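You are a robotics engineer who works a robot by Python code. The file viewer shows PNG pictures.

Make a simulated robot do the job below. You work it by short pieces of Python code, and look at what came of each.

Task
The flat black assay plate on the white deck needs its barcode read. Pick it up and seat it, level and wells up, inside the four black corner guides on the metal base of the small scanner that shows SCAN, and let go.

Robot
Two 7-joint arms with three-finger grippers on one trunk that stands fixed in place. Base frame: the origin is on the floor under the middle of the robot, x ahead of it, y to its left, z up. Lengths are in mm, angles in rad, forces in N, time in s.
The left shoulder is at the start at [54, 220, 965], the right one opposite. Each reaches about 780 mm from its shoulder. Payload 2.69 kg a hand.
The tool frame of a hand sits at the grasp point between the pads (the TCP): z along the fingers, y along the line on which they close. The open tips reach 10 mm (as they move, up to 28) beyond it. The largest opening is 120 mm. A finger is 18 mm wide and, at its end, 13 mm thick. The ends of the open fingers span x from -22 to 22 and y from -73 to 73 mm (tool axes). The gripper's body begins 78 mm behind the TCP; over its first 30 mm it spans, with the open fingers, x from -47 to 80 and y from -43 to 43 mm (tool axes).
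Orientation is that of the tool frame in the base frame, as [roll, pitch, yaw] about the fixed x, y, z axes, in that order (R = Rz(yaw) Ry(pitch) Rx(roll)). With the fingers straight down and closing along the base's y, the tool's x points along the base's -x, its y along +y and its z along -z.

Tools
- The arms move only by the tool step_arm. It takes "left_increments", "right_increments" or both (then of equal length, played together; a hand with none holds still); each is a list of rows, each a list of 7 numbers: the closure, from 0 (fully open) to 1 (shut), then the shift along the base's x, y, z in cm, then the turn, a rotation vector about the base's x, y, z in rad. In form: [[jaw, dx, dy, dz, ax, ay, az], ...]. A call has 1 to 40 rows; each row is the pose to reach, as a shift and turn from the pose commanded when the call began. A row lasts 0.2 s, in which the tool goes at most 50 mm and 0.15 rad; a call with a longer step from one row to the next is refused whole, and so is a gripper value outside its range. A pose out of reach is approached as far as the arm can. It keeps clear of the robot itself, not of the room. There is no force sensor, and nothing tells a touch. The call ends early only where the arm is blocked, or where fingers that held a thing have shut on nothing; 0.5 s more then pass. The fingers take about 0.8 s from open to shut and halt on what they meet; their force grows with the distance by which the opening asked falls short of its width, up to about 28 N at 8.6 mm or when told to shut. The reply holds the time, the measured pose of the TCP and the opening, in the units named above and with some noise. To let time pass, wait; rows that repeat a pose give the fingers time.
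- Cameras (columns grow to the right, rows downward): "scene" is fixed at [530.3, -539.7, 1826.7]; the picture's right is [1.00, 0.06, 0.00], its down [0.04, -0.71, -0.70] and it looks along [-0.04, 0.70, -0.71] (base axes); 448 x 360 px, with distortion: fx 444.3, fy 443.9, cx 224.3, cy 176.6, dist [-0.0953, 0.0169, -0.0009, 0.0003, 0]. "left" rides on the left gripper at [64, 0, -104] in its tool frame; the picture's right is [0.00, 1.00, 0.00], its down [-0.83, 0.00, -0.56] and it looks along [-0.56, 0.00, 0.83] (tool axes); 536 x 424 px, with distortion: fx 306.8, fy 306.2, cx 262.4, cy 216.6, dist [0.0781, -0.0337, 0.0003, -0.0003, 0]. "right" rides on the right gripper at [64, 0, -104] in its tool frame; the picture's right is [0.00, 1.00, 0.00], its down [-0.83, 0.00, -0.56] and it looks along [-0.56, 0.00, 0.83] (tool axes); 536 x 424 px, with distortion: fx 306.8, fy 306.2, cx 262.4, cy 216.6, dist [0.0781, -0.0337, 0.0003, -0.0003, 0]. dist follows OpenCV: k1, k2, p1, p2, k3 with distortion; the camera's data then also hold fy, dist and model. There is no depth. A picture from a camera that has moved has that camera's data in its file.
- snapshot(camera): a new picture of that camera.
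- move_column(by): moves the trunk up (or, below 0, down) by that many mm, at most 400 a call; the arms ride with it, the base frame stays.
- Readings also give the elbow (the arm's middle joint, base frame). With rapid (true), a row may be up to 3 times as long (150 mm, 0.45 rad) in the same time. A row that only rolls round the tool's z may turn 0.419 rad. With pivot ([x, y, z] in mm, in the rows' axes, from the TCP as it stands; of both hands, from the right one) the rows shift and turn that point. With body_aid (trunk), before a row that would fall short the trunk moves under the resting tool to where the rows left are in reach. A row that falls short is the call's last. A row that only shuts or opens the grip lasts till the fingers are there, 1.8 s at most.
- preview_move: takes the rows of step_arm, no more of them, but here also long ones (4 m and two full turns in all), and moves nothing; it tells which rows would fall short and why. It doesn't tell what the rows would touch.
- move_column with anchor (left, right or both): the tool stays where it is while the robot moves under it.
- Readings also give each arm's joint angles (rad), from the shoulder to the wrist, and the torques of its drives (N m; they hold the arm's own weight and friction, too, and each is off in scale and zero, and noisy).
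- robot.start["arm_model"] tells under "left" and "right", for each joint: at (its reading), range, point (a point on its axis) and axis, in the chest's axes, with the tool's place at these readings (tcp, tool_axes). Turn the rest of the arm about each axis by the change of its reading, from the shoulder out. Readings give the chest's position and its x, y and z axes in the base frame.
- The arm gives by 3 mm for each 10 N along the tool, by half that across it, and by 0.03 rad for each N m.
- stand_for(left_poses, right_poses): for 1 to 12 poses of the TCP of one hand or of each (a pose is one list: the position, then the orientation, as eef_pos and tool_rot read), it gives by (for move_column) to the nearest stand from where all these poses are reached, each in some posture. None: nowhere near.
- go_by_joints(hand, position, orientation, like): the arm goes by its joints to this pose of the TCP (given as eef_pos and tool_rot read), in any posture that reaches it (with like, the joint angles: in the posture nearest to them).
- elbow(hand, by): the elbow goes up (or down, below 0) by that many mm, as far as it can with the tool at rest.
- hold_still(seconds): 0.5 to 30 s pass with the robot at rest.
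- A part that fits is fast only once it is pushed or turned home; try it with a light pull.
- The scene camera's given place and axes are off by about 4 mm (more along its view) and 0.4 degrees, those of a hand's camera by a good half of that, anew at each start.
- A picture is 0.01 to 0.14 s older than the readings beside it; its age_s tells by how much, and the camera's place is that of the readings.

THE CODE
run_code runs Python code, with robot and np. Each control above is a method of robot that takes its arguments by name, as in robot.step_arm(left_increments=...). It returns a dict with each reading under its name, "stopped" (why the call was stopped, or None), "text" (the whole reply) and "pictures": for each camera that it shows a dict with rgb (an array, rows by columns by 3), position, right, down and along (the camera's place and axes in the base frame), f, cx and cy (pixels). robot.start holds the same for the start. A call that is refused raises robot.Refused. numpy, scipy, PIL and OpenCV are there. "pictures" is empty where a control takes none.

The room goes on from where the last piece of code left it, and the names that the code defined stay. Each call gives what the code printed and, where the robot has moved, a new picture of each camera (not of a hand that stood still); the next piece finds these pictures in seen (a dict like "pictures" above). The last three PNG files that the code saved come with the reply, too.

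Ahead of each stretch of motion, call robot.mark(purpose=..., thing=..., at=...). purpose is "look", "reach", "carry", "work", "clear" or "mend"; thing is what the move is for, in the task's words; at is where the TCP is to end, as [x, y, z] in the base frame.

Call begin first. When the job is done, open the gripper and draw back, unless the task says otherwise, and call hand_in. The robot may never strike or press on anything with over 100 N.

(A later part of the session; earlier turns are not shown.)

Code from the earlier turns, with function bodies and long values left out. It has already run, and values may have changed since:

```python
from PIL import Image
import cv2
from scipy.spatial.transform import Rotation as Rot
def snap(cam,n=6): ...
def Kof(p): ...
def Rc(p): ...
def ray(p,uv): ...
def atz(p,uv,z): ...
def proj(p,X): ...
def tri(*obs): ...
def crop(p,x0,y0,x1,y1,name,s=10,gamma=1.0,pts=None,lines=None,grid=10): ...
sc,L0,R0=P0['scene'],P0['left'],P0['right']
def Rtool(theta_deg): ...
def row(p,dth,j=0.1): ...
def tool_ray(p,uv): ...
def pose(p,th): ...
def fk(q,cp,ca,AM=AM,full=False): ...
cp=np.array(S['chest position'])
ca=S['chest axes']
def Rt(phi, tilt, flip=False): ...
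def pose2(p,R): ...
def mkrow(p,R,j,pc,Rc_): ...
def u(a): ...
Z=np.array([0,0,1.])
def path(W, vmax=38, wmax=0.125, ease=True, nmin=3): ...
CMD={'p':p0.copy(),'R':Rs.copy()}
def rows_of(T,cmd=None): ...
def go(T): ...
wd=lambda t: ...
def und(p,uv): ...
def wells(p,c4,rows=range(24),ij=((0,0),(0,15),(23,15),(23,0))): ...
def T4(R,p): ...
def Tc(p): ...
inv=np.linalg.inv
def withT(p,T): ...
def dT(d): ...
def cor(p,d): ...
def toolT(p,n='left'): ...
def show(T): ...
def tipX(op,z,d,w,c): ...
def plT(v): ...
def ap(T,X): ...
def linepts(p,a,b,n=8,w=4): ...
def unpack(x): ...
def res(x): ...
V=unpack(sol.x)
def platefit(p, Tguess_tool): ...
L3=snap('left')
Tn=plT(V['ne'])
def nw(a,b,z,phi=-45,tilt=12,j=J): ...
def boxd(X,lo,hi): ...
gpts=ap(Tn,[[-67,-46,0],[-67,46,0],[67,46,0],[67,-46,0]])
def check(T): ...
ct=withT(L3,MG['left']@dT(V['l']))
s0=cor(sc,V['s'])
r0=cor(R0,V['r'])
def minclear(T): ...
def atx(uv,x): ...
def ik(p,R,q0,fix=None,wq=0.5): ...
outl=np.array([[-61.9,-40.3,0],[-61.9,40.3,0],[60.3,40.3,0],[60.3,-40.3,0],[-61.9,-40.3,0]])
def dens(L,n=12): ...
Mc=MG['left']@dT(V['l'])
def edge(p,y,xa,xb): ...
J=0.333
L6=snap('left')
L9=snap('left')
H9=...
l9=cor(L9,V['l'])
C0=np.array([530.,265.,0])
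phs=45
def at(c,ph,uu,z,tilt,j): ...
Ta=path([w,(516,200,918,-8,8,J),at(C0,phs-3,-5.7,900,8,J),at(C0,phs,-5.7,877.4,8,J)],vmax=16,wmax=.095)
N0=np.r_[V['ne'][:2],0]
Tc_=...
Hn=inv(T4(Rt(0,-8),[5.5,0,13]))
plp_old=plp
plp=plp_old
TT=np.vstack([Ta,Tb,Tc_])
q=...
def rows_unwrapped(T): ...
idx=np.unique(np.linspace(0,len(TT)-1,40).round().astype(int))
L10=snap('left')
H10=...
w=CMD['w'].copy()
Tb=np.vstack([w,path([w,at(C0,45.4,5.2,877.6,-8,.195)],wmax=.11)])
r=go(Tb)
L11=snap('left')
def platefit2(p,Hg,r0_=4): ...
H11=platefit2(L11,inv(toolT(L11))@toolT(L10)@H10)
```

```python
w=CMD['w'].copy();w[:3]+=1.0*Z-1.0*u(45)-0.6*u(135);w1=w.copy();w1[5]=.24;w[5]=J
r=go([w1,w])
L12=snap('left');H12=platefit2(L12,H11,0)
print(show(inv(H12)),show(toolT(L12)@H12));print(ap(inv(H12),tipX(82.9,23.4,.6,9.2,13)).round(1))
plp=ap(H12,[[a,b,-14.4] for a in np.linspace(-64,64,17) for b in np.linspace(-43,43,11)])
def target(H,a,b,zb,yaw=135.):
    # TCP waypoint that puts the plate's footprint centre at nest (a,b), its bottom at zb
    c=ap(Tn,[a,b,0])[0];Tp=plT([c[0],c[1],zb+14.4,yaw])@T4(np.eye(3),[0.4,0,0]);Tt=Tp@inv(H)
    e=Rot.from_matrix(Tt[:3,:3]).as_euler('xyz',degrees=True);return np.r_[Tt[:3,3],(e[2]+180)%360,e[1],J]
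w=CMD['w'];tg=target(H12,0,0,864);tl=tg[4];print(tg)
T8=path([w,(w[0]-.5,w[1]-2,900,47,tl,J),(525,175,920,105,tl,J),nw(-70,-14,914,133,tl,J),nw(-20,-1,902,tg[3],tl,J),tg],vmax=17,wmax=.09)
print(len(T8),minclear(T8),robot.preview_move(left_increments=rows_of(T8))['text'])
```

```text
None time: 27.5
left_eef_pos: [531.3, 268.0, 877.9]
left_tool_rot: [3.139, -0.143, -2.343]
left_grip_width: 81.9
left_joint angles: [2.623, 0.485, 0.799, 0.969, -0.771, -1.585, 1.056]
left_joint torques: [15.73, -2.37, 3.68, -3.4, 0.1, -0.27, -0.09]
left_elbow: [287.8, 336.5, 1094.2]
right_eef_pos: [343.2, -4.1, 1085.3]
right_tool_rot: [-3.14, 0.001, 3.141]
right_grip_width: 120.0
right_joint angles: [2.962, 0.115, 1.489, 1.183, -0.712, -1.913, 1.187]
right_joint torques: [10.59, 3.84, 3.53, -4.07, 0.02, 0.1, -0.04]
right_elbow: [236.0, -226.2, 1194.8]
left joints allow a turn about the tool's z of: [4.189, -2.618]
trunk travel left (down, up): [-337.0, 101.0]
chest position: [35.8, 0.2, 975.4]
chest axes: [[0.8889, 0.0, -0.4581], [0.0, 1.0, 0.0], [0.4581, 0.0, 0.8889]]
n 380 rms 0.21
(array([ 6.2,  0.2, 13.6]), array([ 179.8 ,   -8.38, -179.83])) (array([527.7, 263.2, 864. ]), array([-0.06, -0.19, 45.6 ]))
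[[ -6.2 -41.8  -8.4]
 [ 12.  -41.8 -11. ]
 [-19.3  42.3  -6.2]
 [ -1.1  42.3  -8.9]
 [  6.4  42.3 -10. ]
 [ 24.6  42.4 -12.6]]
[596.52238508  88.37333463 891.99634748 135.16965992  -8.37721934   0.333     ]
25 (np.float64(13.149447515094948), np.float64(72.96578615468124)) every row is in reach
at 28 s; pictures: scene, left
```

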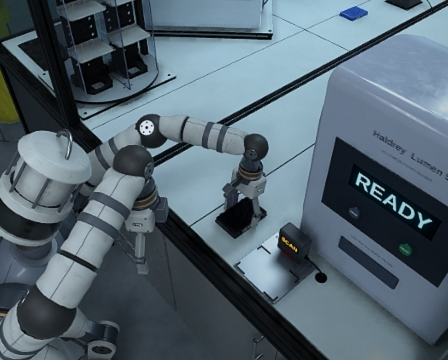

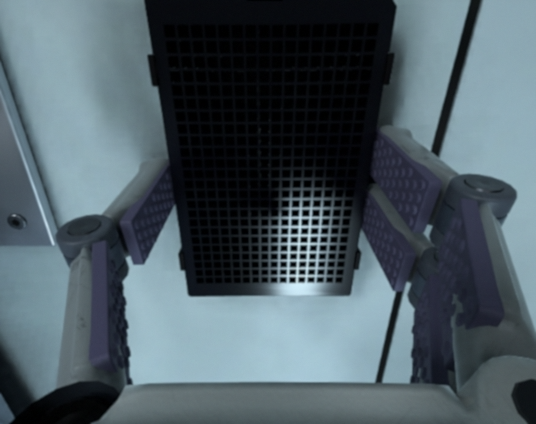

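```python
robot.mark(purpose="carry",thing="flat black assay plate",at=[float(tg[0]),float(tg[1]),883.])
w=CMD['w'].copy();a=w.copy();a[2]+=3;b=w.copy();b[2]+=9;b[1]-=.5
r=go([a,b])
L13=snap('left',3);H13=platefit2(L13,H12,0)
print(inv(H12)[:3,3],inv(H13)[:3,3],show(inv(H13)))
```

```text
None time: 28.2
left_eef_pos: [532.0, 269.5, 887.3]
left_tool_rot: [3.139, -0.143, -2.343]
left_grip_width: 81.3
left_joint angles: [2.634, 0.476, 0.799, 0.946, -0.764, -1.607, 1.049]
left_joint torques: [16.3, -2.38, 3.53, -3.6, 0.15, -0.23, -0.13]
left_elbow: [290.2, 336.7, 1095.4]
right_eef_pos: [343.1, -4.1, 1085.4]
right_tool_rot: [-3.14, 0.001, 3.141]
right_grip_width: 120.0
right_joint angles: [2.962, 0.115, 1.489, 1.183, -0.712, -1.913, 1.187]
right_joint torques: [10.24, 3.68, 3.69, -3.98, 0.05, 0.12, -0.01]
right_elbow: [236.0, -226.2, 1194.8]
left joints allow a turn about the tool's z of: [4.189, -2.618]
trunk travel left (down, up): [-337.0, 101.0]
chest position: [35.7, 0.2, 975.4]
chest axes: [[0.8889, 0.0, -0.458], [0.0, 1.0, 0.0], [0.458, 0.0, 0.8889]]
n 381 rms 0.21
[ 6.18236613  0.19563241 13.59634748] [ 6.13566066 -0.06770243 13.71412041] (array([ 6.1, -0.1, 13.7]), array([ 179.67,   -8.24, -179.8 ]))
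at 28 s; pictures: scene, left
```

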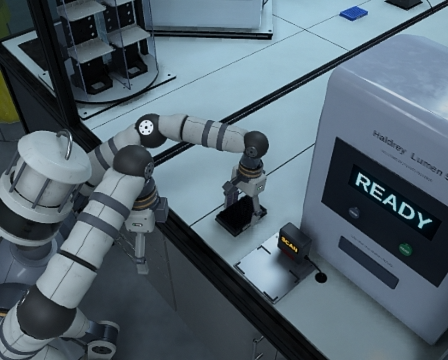

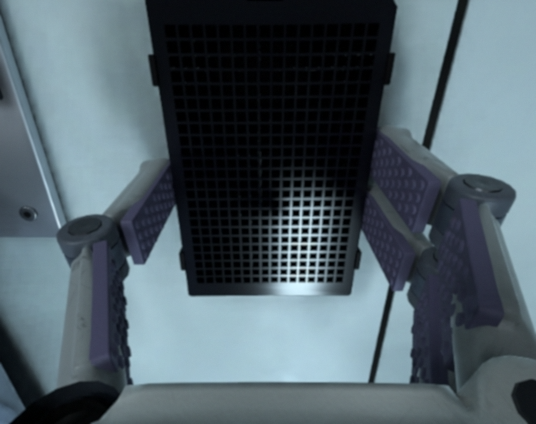

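```python
rr=robot.hold_still(seconds=1.0);print(rr['time'],rr['left_grip_width'],rr['stopped'])
L14=snap('left',3);H14=platefit2(L14,H13,0)
print(inv(H13)[:3,3],inv(H14)[:3,3],show(inv(H14)))
def shift(A,B,x0,y0,x1,y1):
    a=A['rgb'].mean(2).astype(np.float32);b=B['rgb'].mean(2).astype(np.float32)
    M=np.array([[1,0,x0],[0,1,y0]],np.float32)
    cc,M=cv2.findTransformECC(a[y0:y1,x0:x1].copy(),b,M,cv2.MOTION_TRANSLATION,(3,100,1e-5),None,3);return (M[:,2]-[x0,y0]).round(2)
for n,B in [('L3 81.7',L3),('L6 82.9',L6),('L10 82.9',L10),('L13',L13),('L14',L14)]:
    try: print(n,shift(L12,B,55,210,140,270),shift(L12,B,430,170,520,230))
    except Exception as e: print(n,'fail')
```

```text
29.2 81.3 None
n 382 rms 0.22
[ 6.13566066 -0.06770243 13.71412041] [ 6.12728159 -0.07573801 13.72389106] (array([ 6.1, -0.1, 13.7]), array([ 179.66,   -8.21, -179.8 ]))
L3 81.7 [ 2.11 -0.43] [-1.87 -0.24]
L6 82.9 [-0.75  0.05] [1.38 0.3 ]
L10 82.9 [-0.55  0.11] [0.88 0.28]
L13 [ 0.83 -0.29] [-0.84 -0.13]
L14 [ 0.66 -0.25] [-0.87 -0.13]
at 29 s; pictures: scene
```

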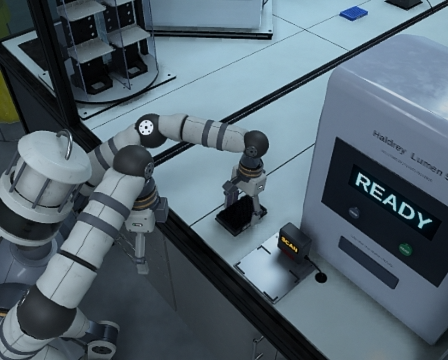

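```python
J=0.359
w=CMD['w'].copy();w[5]=J
r=go([w])
L15=snap('left',3);H15=platefit2(L15,H14,0)
print(inv(H15)[:3,3],show(inv(H15)),shift(L12,L15,55,210,140,270),shift(L12,L15,430,170,520,230))
```

```text
None time: 30.0
left_eef_pos: [532.4, 267.2, 887.1]
left_tool_rot: [3.139, -0.143, -2.343]
left_grip_width: 81.3
left_joint angles: [2.634, 0.476, 0.799, 0.944, -0.764, -1.609, 1.049]
left_joint torques: [16.35, -1.88, 3.6, -3.36, 0.12, -0.18, -0.06]
left_elbow: [291.3, 334.6, 1097.2]
right_eef_pos: [343.2, -4.1, 1085.4]
right_tool_rot: [-3.14, 0.001, 3.141]
right_grip_width: 120.0
right_joint angles: [2.962, 0.115, 1.489, 1.183, -0.712, -1.913, 1.187]
right_joint torques: [10.54, 3.53, 3.65, -4.03, 0.05, 0.09, -0.04]
right_elbow: [236.0, -226.2, 1194.8]
left joints allow a turn about the tool's z of: [4.189, -2.618]
trunk travel left (down, up): [-337.0, 101.0]
chest position: [35.8, 0.2, 975.4]
chest axes: [[0.8889, 0.0, -0.4581], [0.0, 1.0, 0.0], [0.4581, 0.0, 0.8889]]
n 382 rms 0.21
[ 6.13765725 -0.03316794 13.79123465] (array([ 6.1, -0. , 13.8]), array([ 179.65,   -8.21, -179.8 ])) [ 1.31 -0.37] [-1.66 -0.23]
at 30 s; pictures: scene
```

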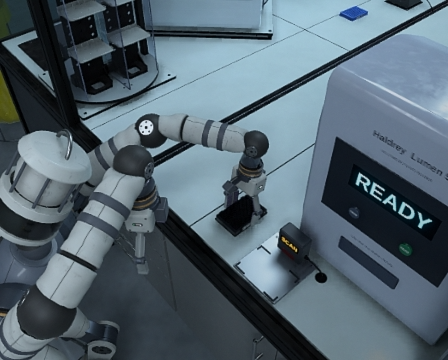

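```python
plp=ap(H15,[[a,b,-14.4] for a in np.linspace(-64,64,17) for b in np.linspace(-43,43,11)])
w=CMD['w'];tg=target(H15,0,0,864);tl=tg[4];print(tg)
T8=path([w,(w[0]-.5,w[1]-5,902,50,tl,J),(525,175,916,105,tl,J),nw(-70,-14,912,133,tl,J),nw(-20,-1,901,tg[3],tl,J),tg],vmax=17,wmax=.09)
pv=robot.preview_move(left_increments=rows_of(T8))['text'];mc=minclear(T8);print(len(T8),mc,pv)
if pv.startswith('every') and min(mc)>12:
    r=go(T8)
    L16=snap('left');R16=snap('right');S16=snap('scene')
    if r['stopped'] is None:
        H16=platefit2(L16,H15,0);print(show(inv(H16)),show(toolT(L16)),'plate in nest',show(inv(Tn)@toolT(L16)@H16))
    crop(L16,0,0,536,424,'a.png',3,0.6,grid=20,pts=proj(cor(L16,V['l']),gpts))
    crop(R16,250,210,420,370,'b.png',8,0.7)
    crop(S16,225,215,335,315,'c.png',10,0.7)
```

```text
[596.71578531  88.50350696 892.19123465 135.20101169  -8.21226425   0.359     ]
24 (np.float64(12.910616032414069), np.float64(72.71460719800469)) every row is in reach
None time: 35.2
left_eef_pos: [594.9, 88.8, 891.6]
left_tool_rot: [-3.138, -0.147, -0.787]
left_grip_width: 81.3
left_joint angles: [2.569, -0.021, 0.634, 0.639, -0.473, -1.415, 2.73]
left_joint torques: [18.36, 1.83, 1.7, -4.83, 0.05, 0.31, -0.06]
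left_elbow: [315.7, 197.0, 1091.4]
right_eef_pos: [343.2, -4.1, 1085.4]
right_tool_rot: [-3.14, 0.001, 3.141]
right_grip_width: 120.0
right_joint angles: [2.962, 0.115, 1.487, 1.183, -0.712, -1.911, 1.187]
right_joint torques: [10.04, 3.98, 3.51, -4.03, 0.04, 0.1, -0.05]
right_elbow: [233.6, -224.2, 1195.1]
left joints allow a turn about the tool's z of: [5.76, -0.349]
trunk travel left (down, up): [-337.0, 101.0]
chest position: [35.8, -1.0, 974.7]
chest axes: [[0.889, 0.0, -0.4579], [0.0, 1.0, 0.0], [0.4579, 0.0, 0.889]]
n 383 rms 0.18
(array([ 6.1, -0.1, 13.9]), array([ 179.66,   -8.16, -179.79])) (array([596.5,  86.7, 890.4]), array([-179.86,   -8.58,  -44.96])) plate in nest (array([ 0.7, -1.4, 19.8]), array([ -0.48,   0.42, 179.86]))
at 35 s; pictures: scene, left, a.png, b.png, c.png
```

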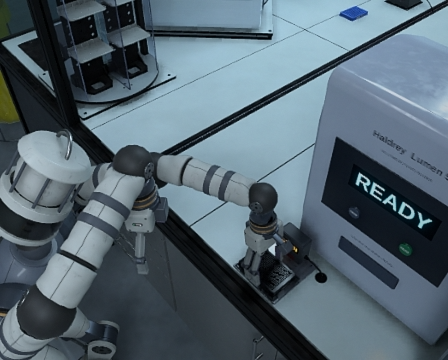

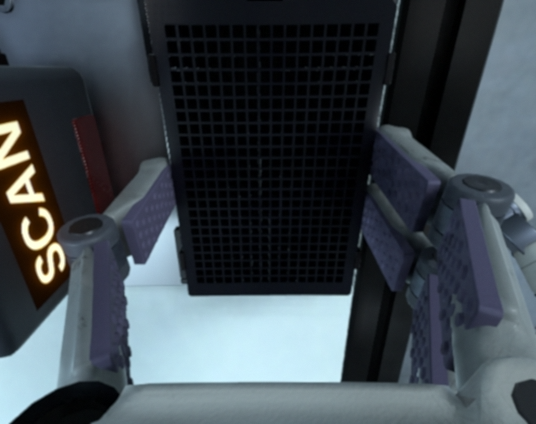

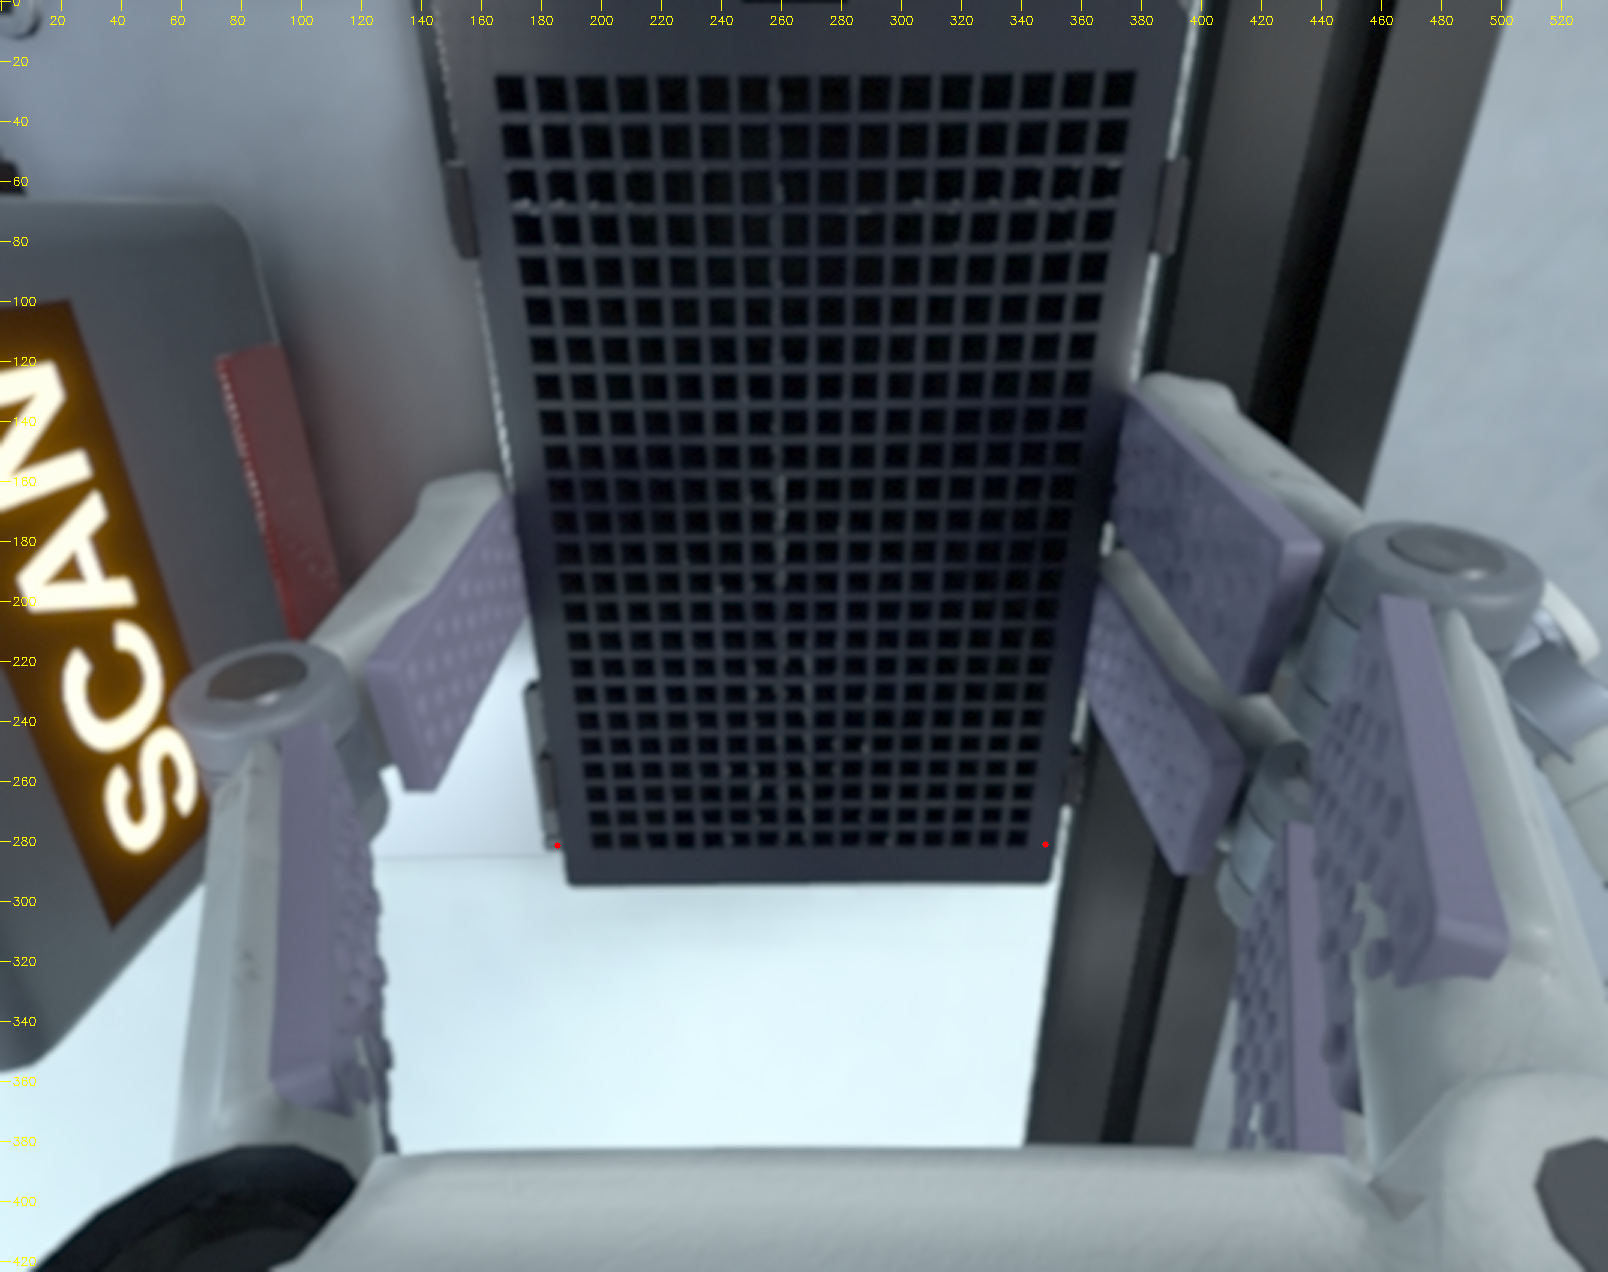

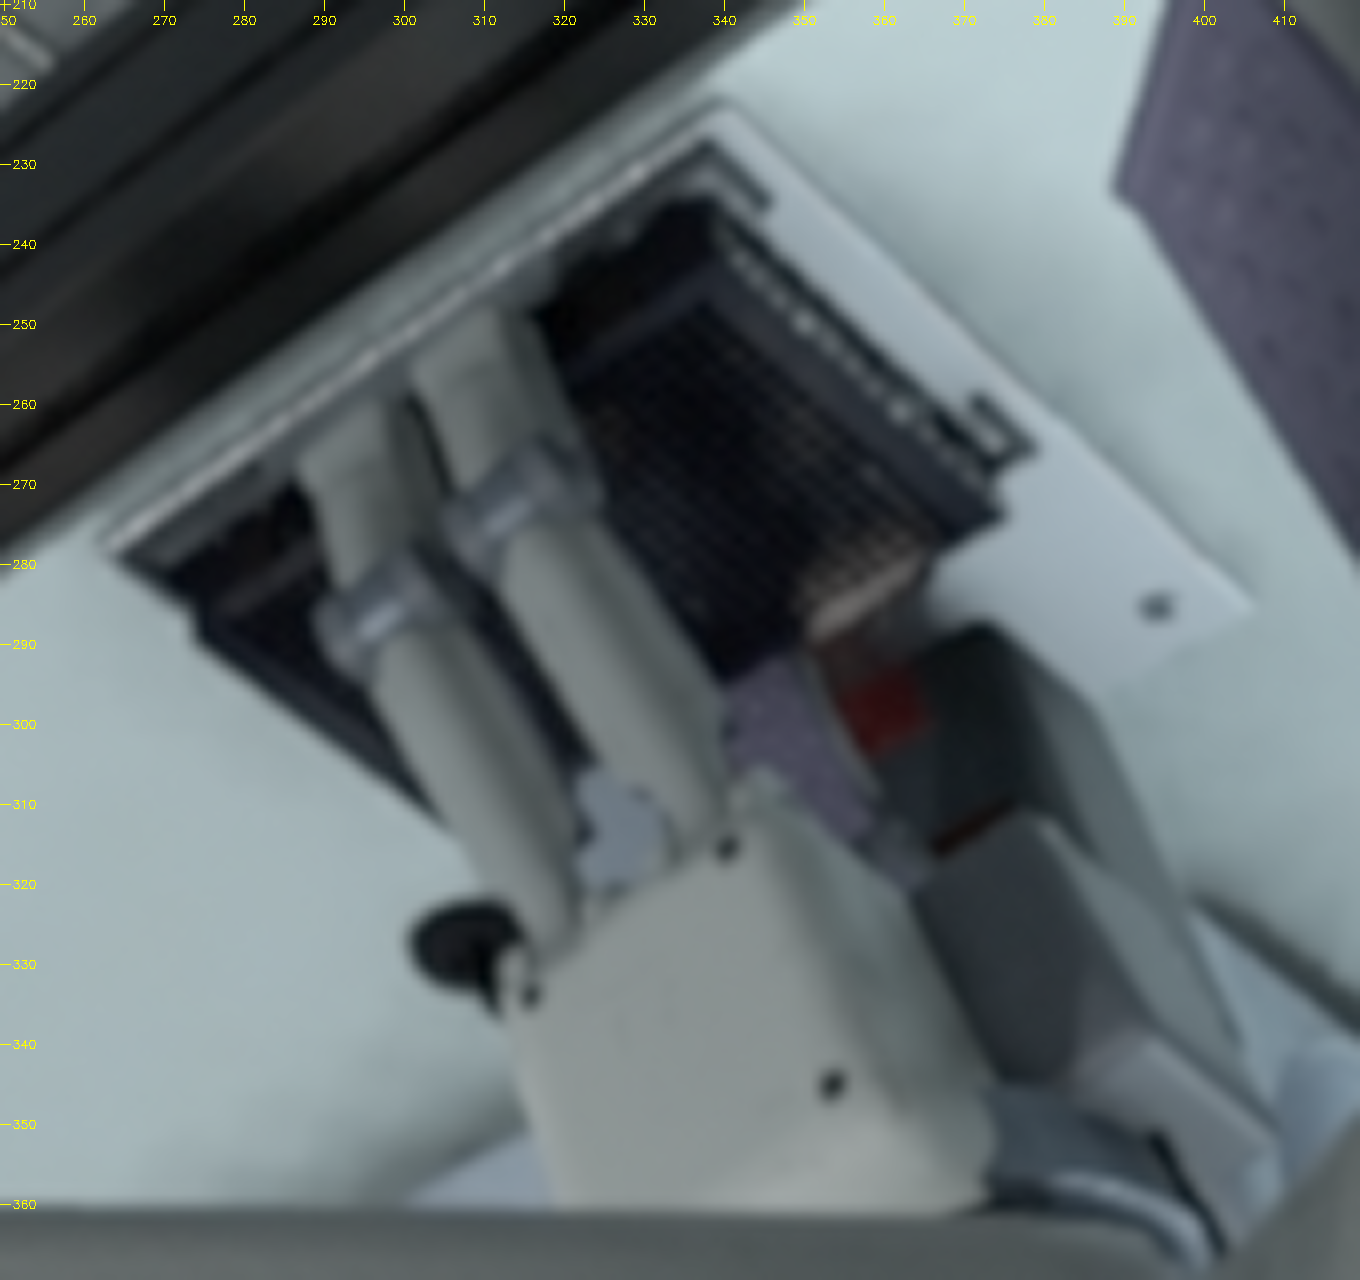

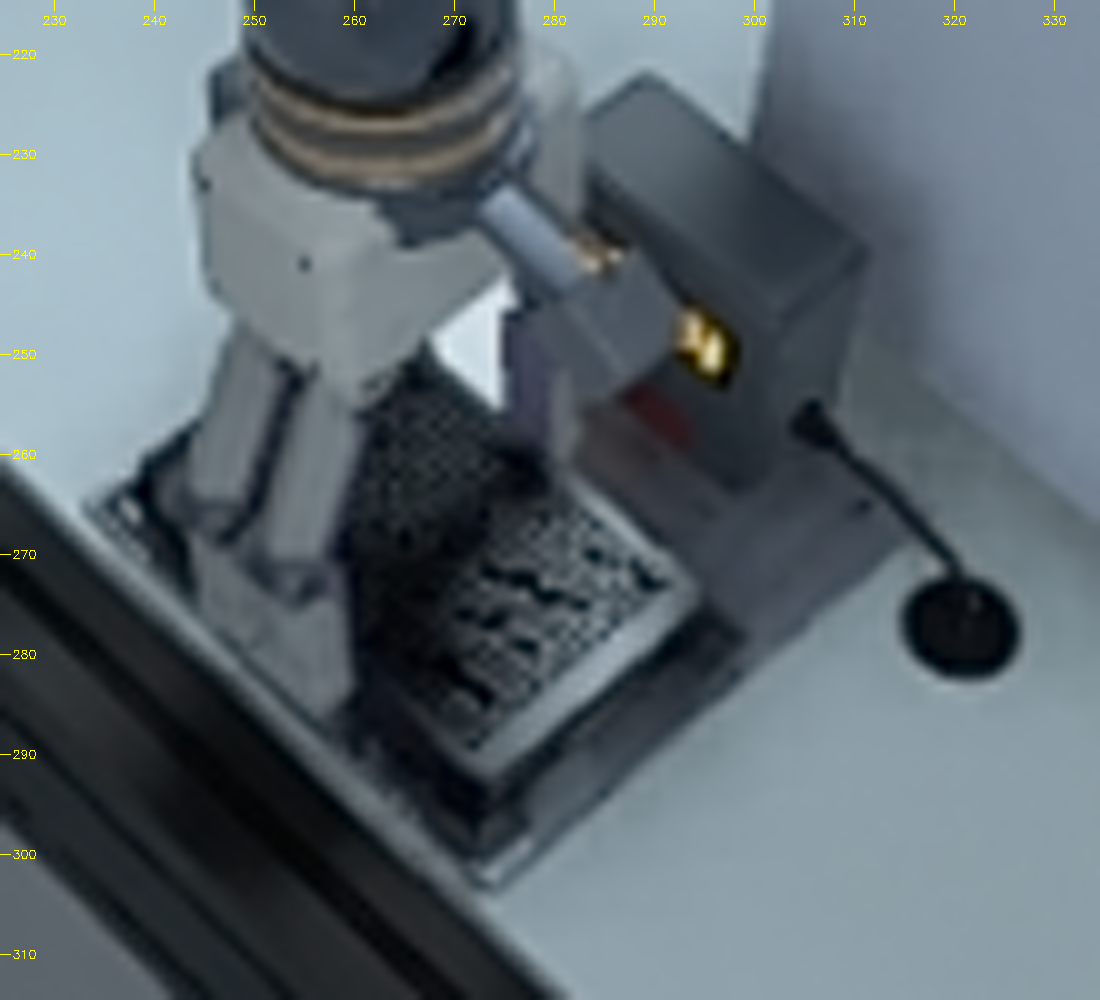

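```python
l16=cor(L16,V['l']);Pn=inv(Tn)@toolT(L16)@H16
def guide(sa,sb,z): return np.array([[sa*a,sb*b,z] for a,b in [(34,44.7),(65.8,44.7),(65.8,30.5),(68.8,30.5),(68.8,47.7),(34,47.7),(34,44.7)]])
GL=[dens(guide(sa,sb,1.4),4) for sa in(-1,1) for sb in (-1,1)]
crop(L16,120,215,220,300,'t1.png',8,.7,lines=[proj(l16,ap(Tn,g_)) for g_ in GL]);crop(L16,110,0,210,85,'t2.png',8,.6,lines=[proj(l16,ap(Tn,g_)) for g_ in GL])
im=Image.new('RGB',(1600,680));im.paste(Image.open('t1.png'),(0,0));im.paste(Image.open('t2.png'),(800,0));im.save('a.png')
for uv in [(174.3,229),(181,283),(138.3,2),(145.7,48)]:print(ap(inv(Tn),atz(l16,uv,858.2)).round(1))
print('base edge',ap(inv(Tn),atz(l16,(150,285),855)).round(1))
foot=np.array([[-63.8,-42.4,-14.4],[-63.8,42.4,-14.4],[63.2,42.4,-14.4],[63.2,-42.4,-14.4],[-63.8,-42.4,-14.4]])
print(shift(R0,R16,380,270,410,300),shift(R0,R16,295,318,312,340))
crop(R16,255,220,390,325,'b.png',11,0.6,lines=[proj(r0,ap(Tn@Pn,dens(x))) for x in (outl,foot)])
crop(S16,228,238,305,308,'c.png',14,0.6,lines=[proj(s0,ap(Tn@Pn,dens(x))) for x in (outl,foot)])
```

```text
[[-32.6  47.6   1.4]]
[[-67.   48.2   1.4]]
[[63.1 47.6  1.4]]
[[48.4 47.6  1.4]]
base edge [[-70.6  67.   -1.8]]
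[ 0.1  -0.08] [-0.09 -0.13]
at 35 s; pictures: a.png, b.png, c.png
```

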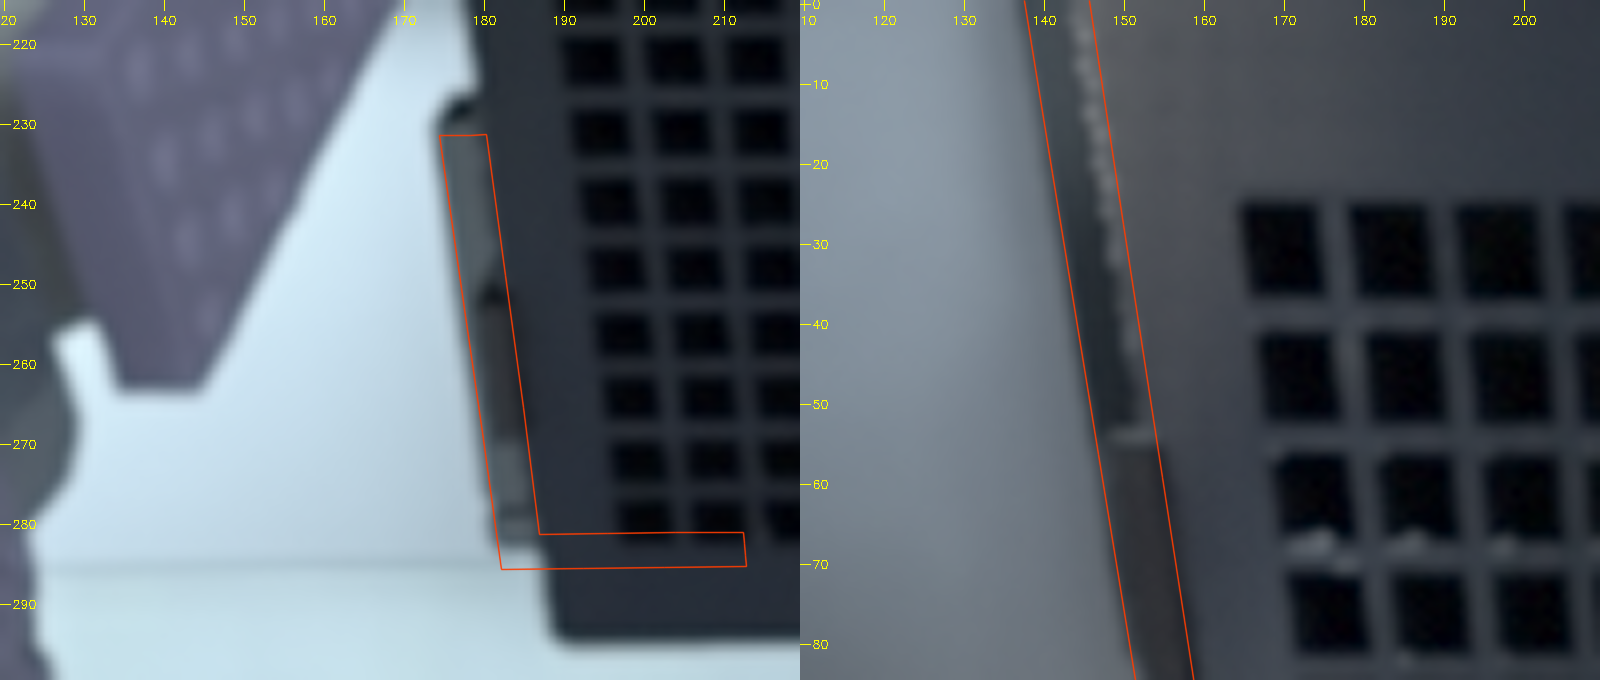

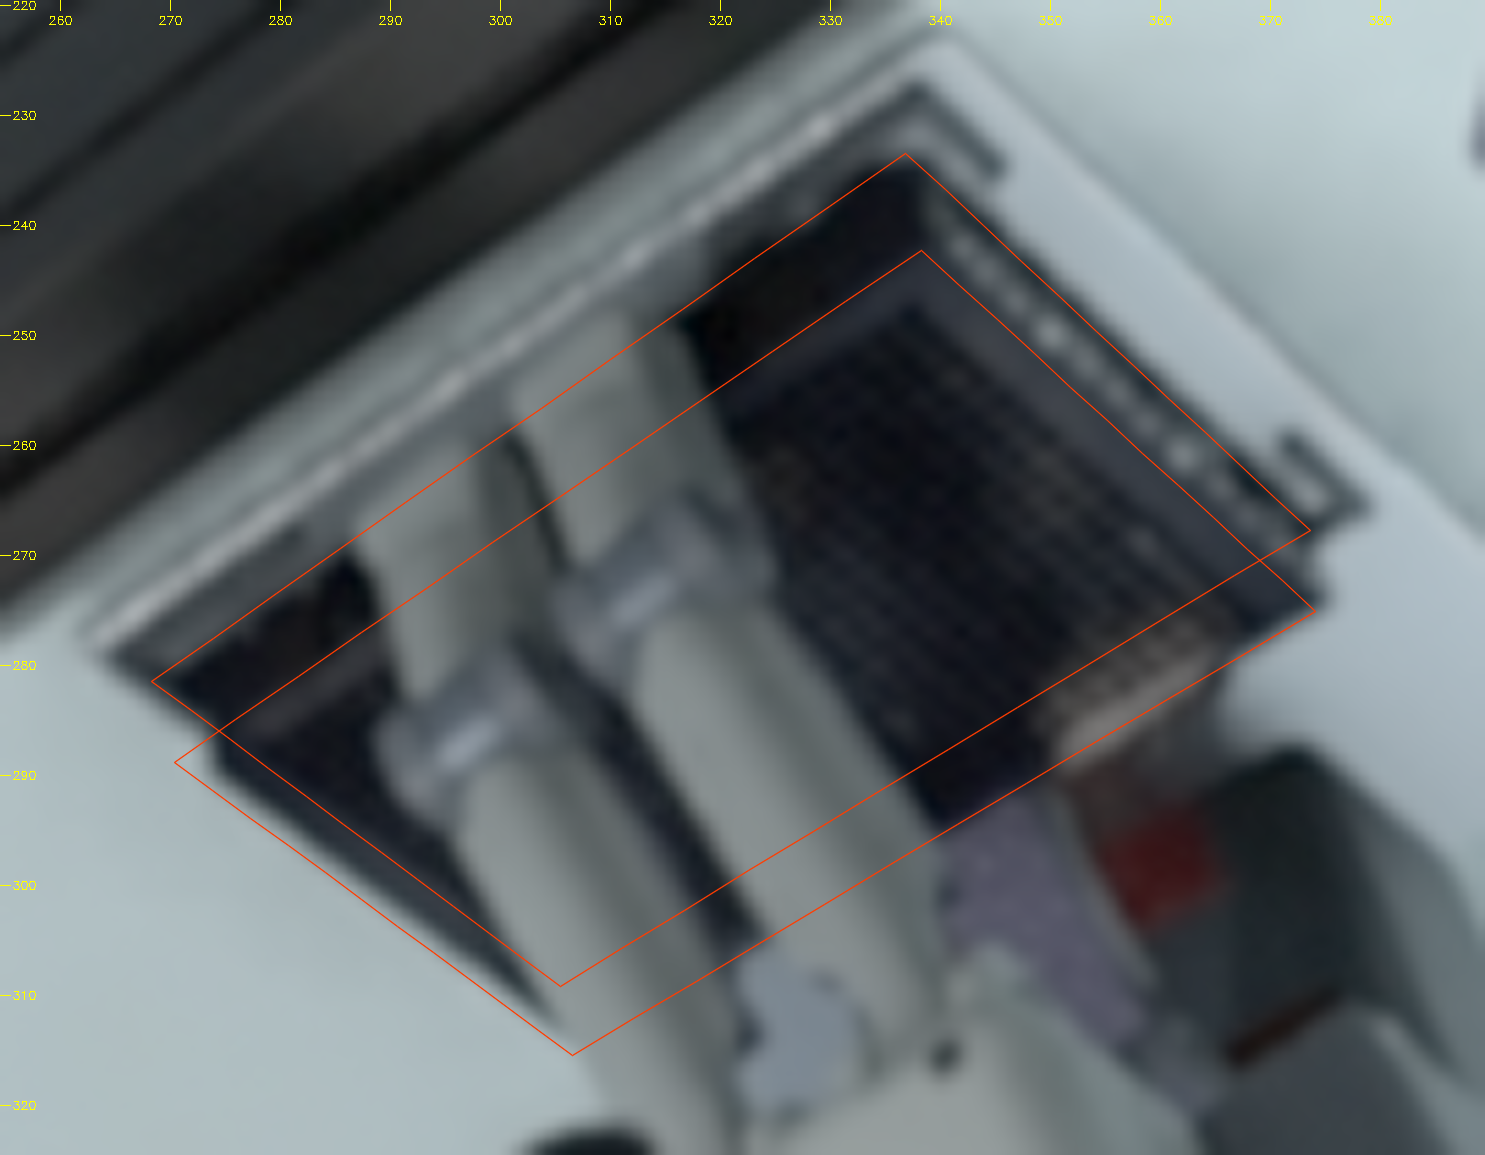

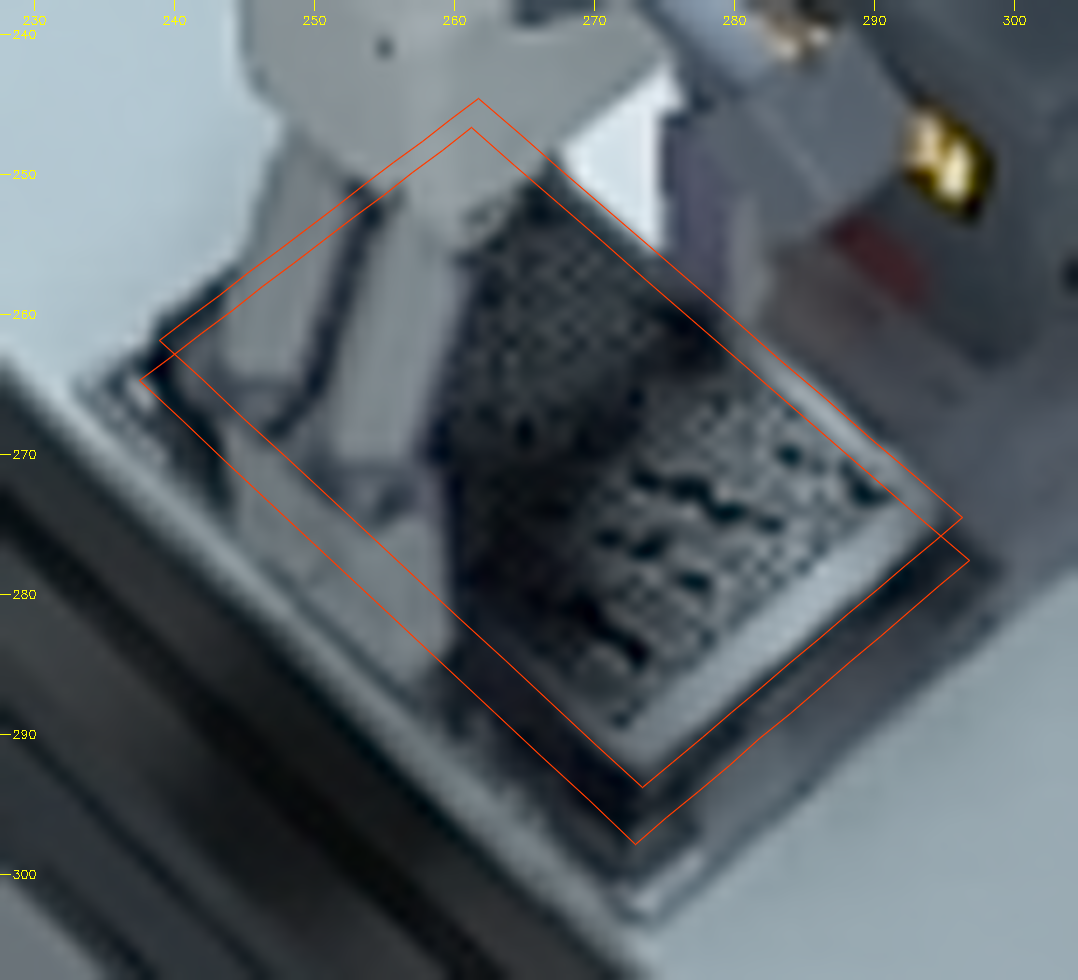

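```python
w=CMD['w'].copy();w[:3]+=0.5*u(-45)+1.3*u(45);w[4]+=.35
T9=[]
for z in [891,889,886.5,884.7,883.7]:
    a=w.copy();a[2]=z;T9.append(a)
robot.mark(purpose="carry",thing="flat black assay plate",at=[float(x) for x in T9[-1][:3]])
r=go(T9)
L17=snap('left');R17=snap('right');S17=snap('scene')
H17=platefit2(L17,H16,0);Pn=inv(Tn)@toolT(L17)@H17;print(show(inv(H17)),show(toolT(L17)),'plate in nest',show(Pn))
l17=cor(L17,V['l'])
crop(L17,0,0,536,424,'a.png',3,0.6,grid=20,lines=[proj(l17,ap(Tn,g_)) for g_ in GL])
crop(R17,255,220,390,325,'b.png',11,0.6)
crop(S17,228,238,305,308,'c.png',14,0.6)
```

```text
None time: 36.5
left_eef_pos: [596.4, 89.4, 883.3]
left_tool_rot: [3.138, -0.137, -0.784]
left_grip_width: 81.3
left_joint angles: [2.543, -0.028, 0.63, 0.607, -0.471, -1.428, 2.719]
left_joint torques: [16.78, 1.52, 1.3, -3.67, 0.14, 0.09, -0.04]
left_elbow: [315.8, 193.6, 1084.3]
right_eef_pos: [343.1, -4.1, 1085.4]
right_tool_rot: [-3.14, 0.001, 3.141]
right_grip_width: 120.0
right_joint angles: [2.96, 0.115, 1.487, 1.183, -0.71, -1.911, 1.187]
right_joint torques: [10.11, 3.82, 3.48, -4.22, 0.03, 0.15, -0.03]
right_elbow: [233.6, -224.2, 1195.1]
left joints allow a turn about the tool's z of: [5.76, -0.349]
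trunk travel left (down, up): [-337.0, 101.0]
chest position: [35.7, -1.0, 974.8]
chest axes: [[0.8891, 0.0, -0.4577], [0.0, 1.0, 0.0], [0.4577, 0.0, 0.8891]]
n 384 rms 0.18
(array([ 6.1, -0.1, 13.8]), array([ 179.65,   -8.16, -179.78])) (array([596.2,  88.5, 885.2]), array([179.76,  -8.04, -44.8 ])) plate in nest (array([-0.9, -0.4, 14.5]), array([ -0.11,  -0.12, 179.97]))
at 36 s; pictures: scene, left, a.png, b.png, c.png
```

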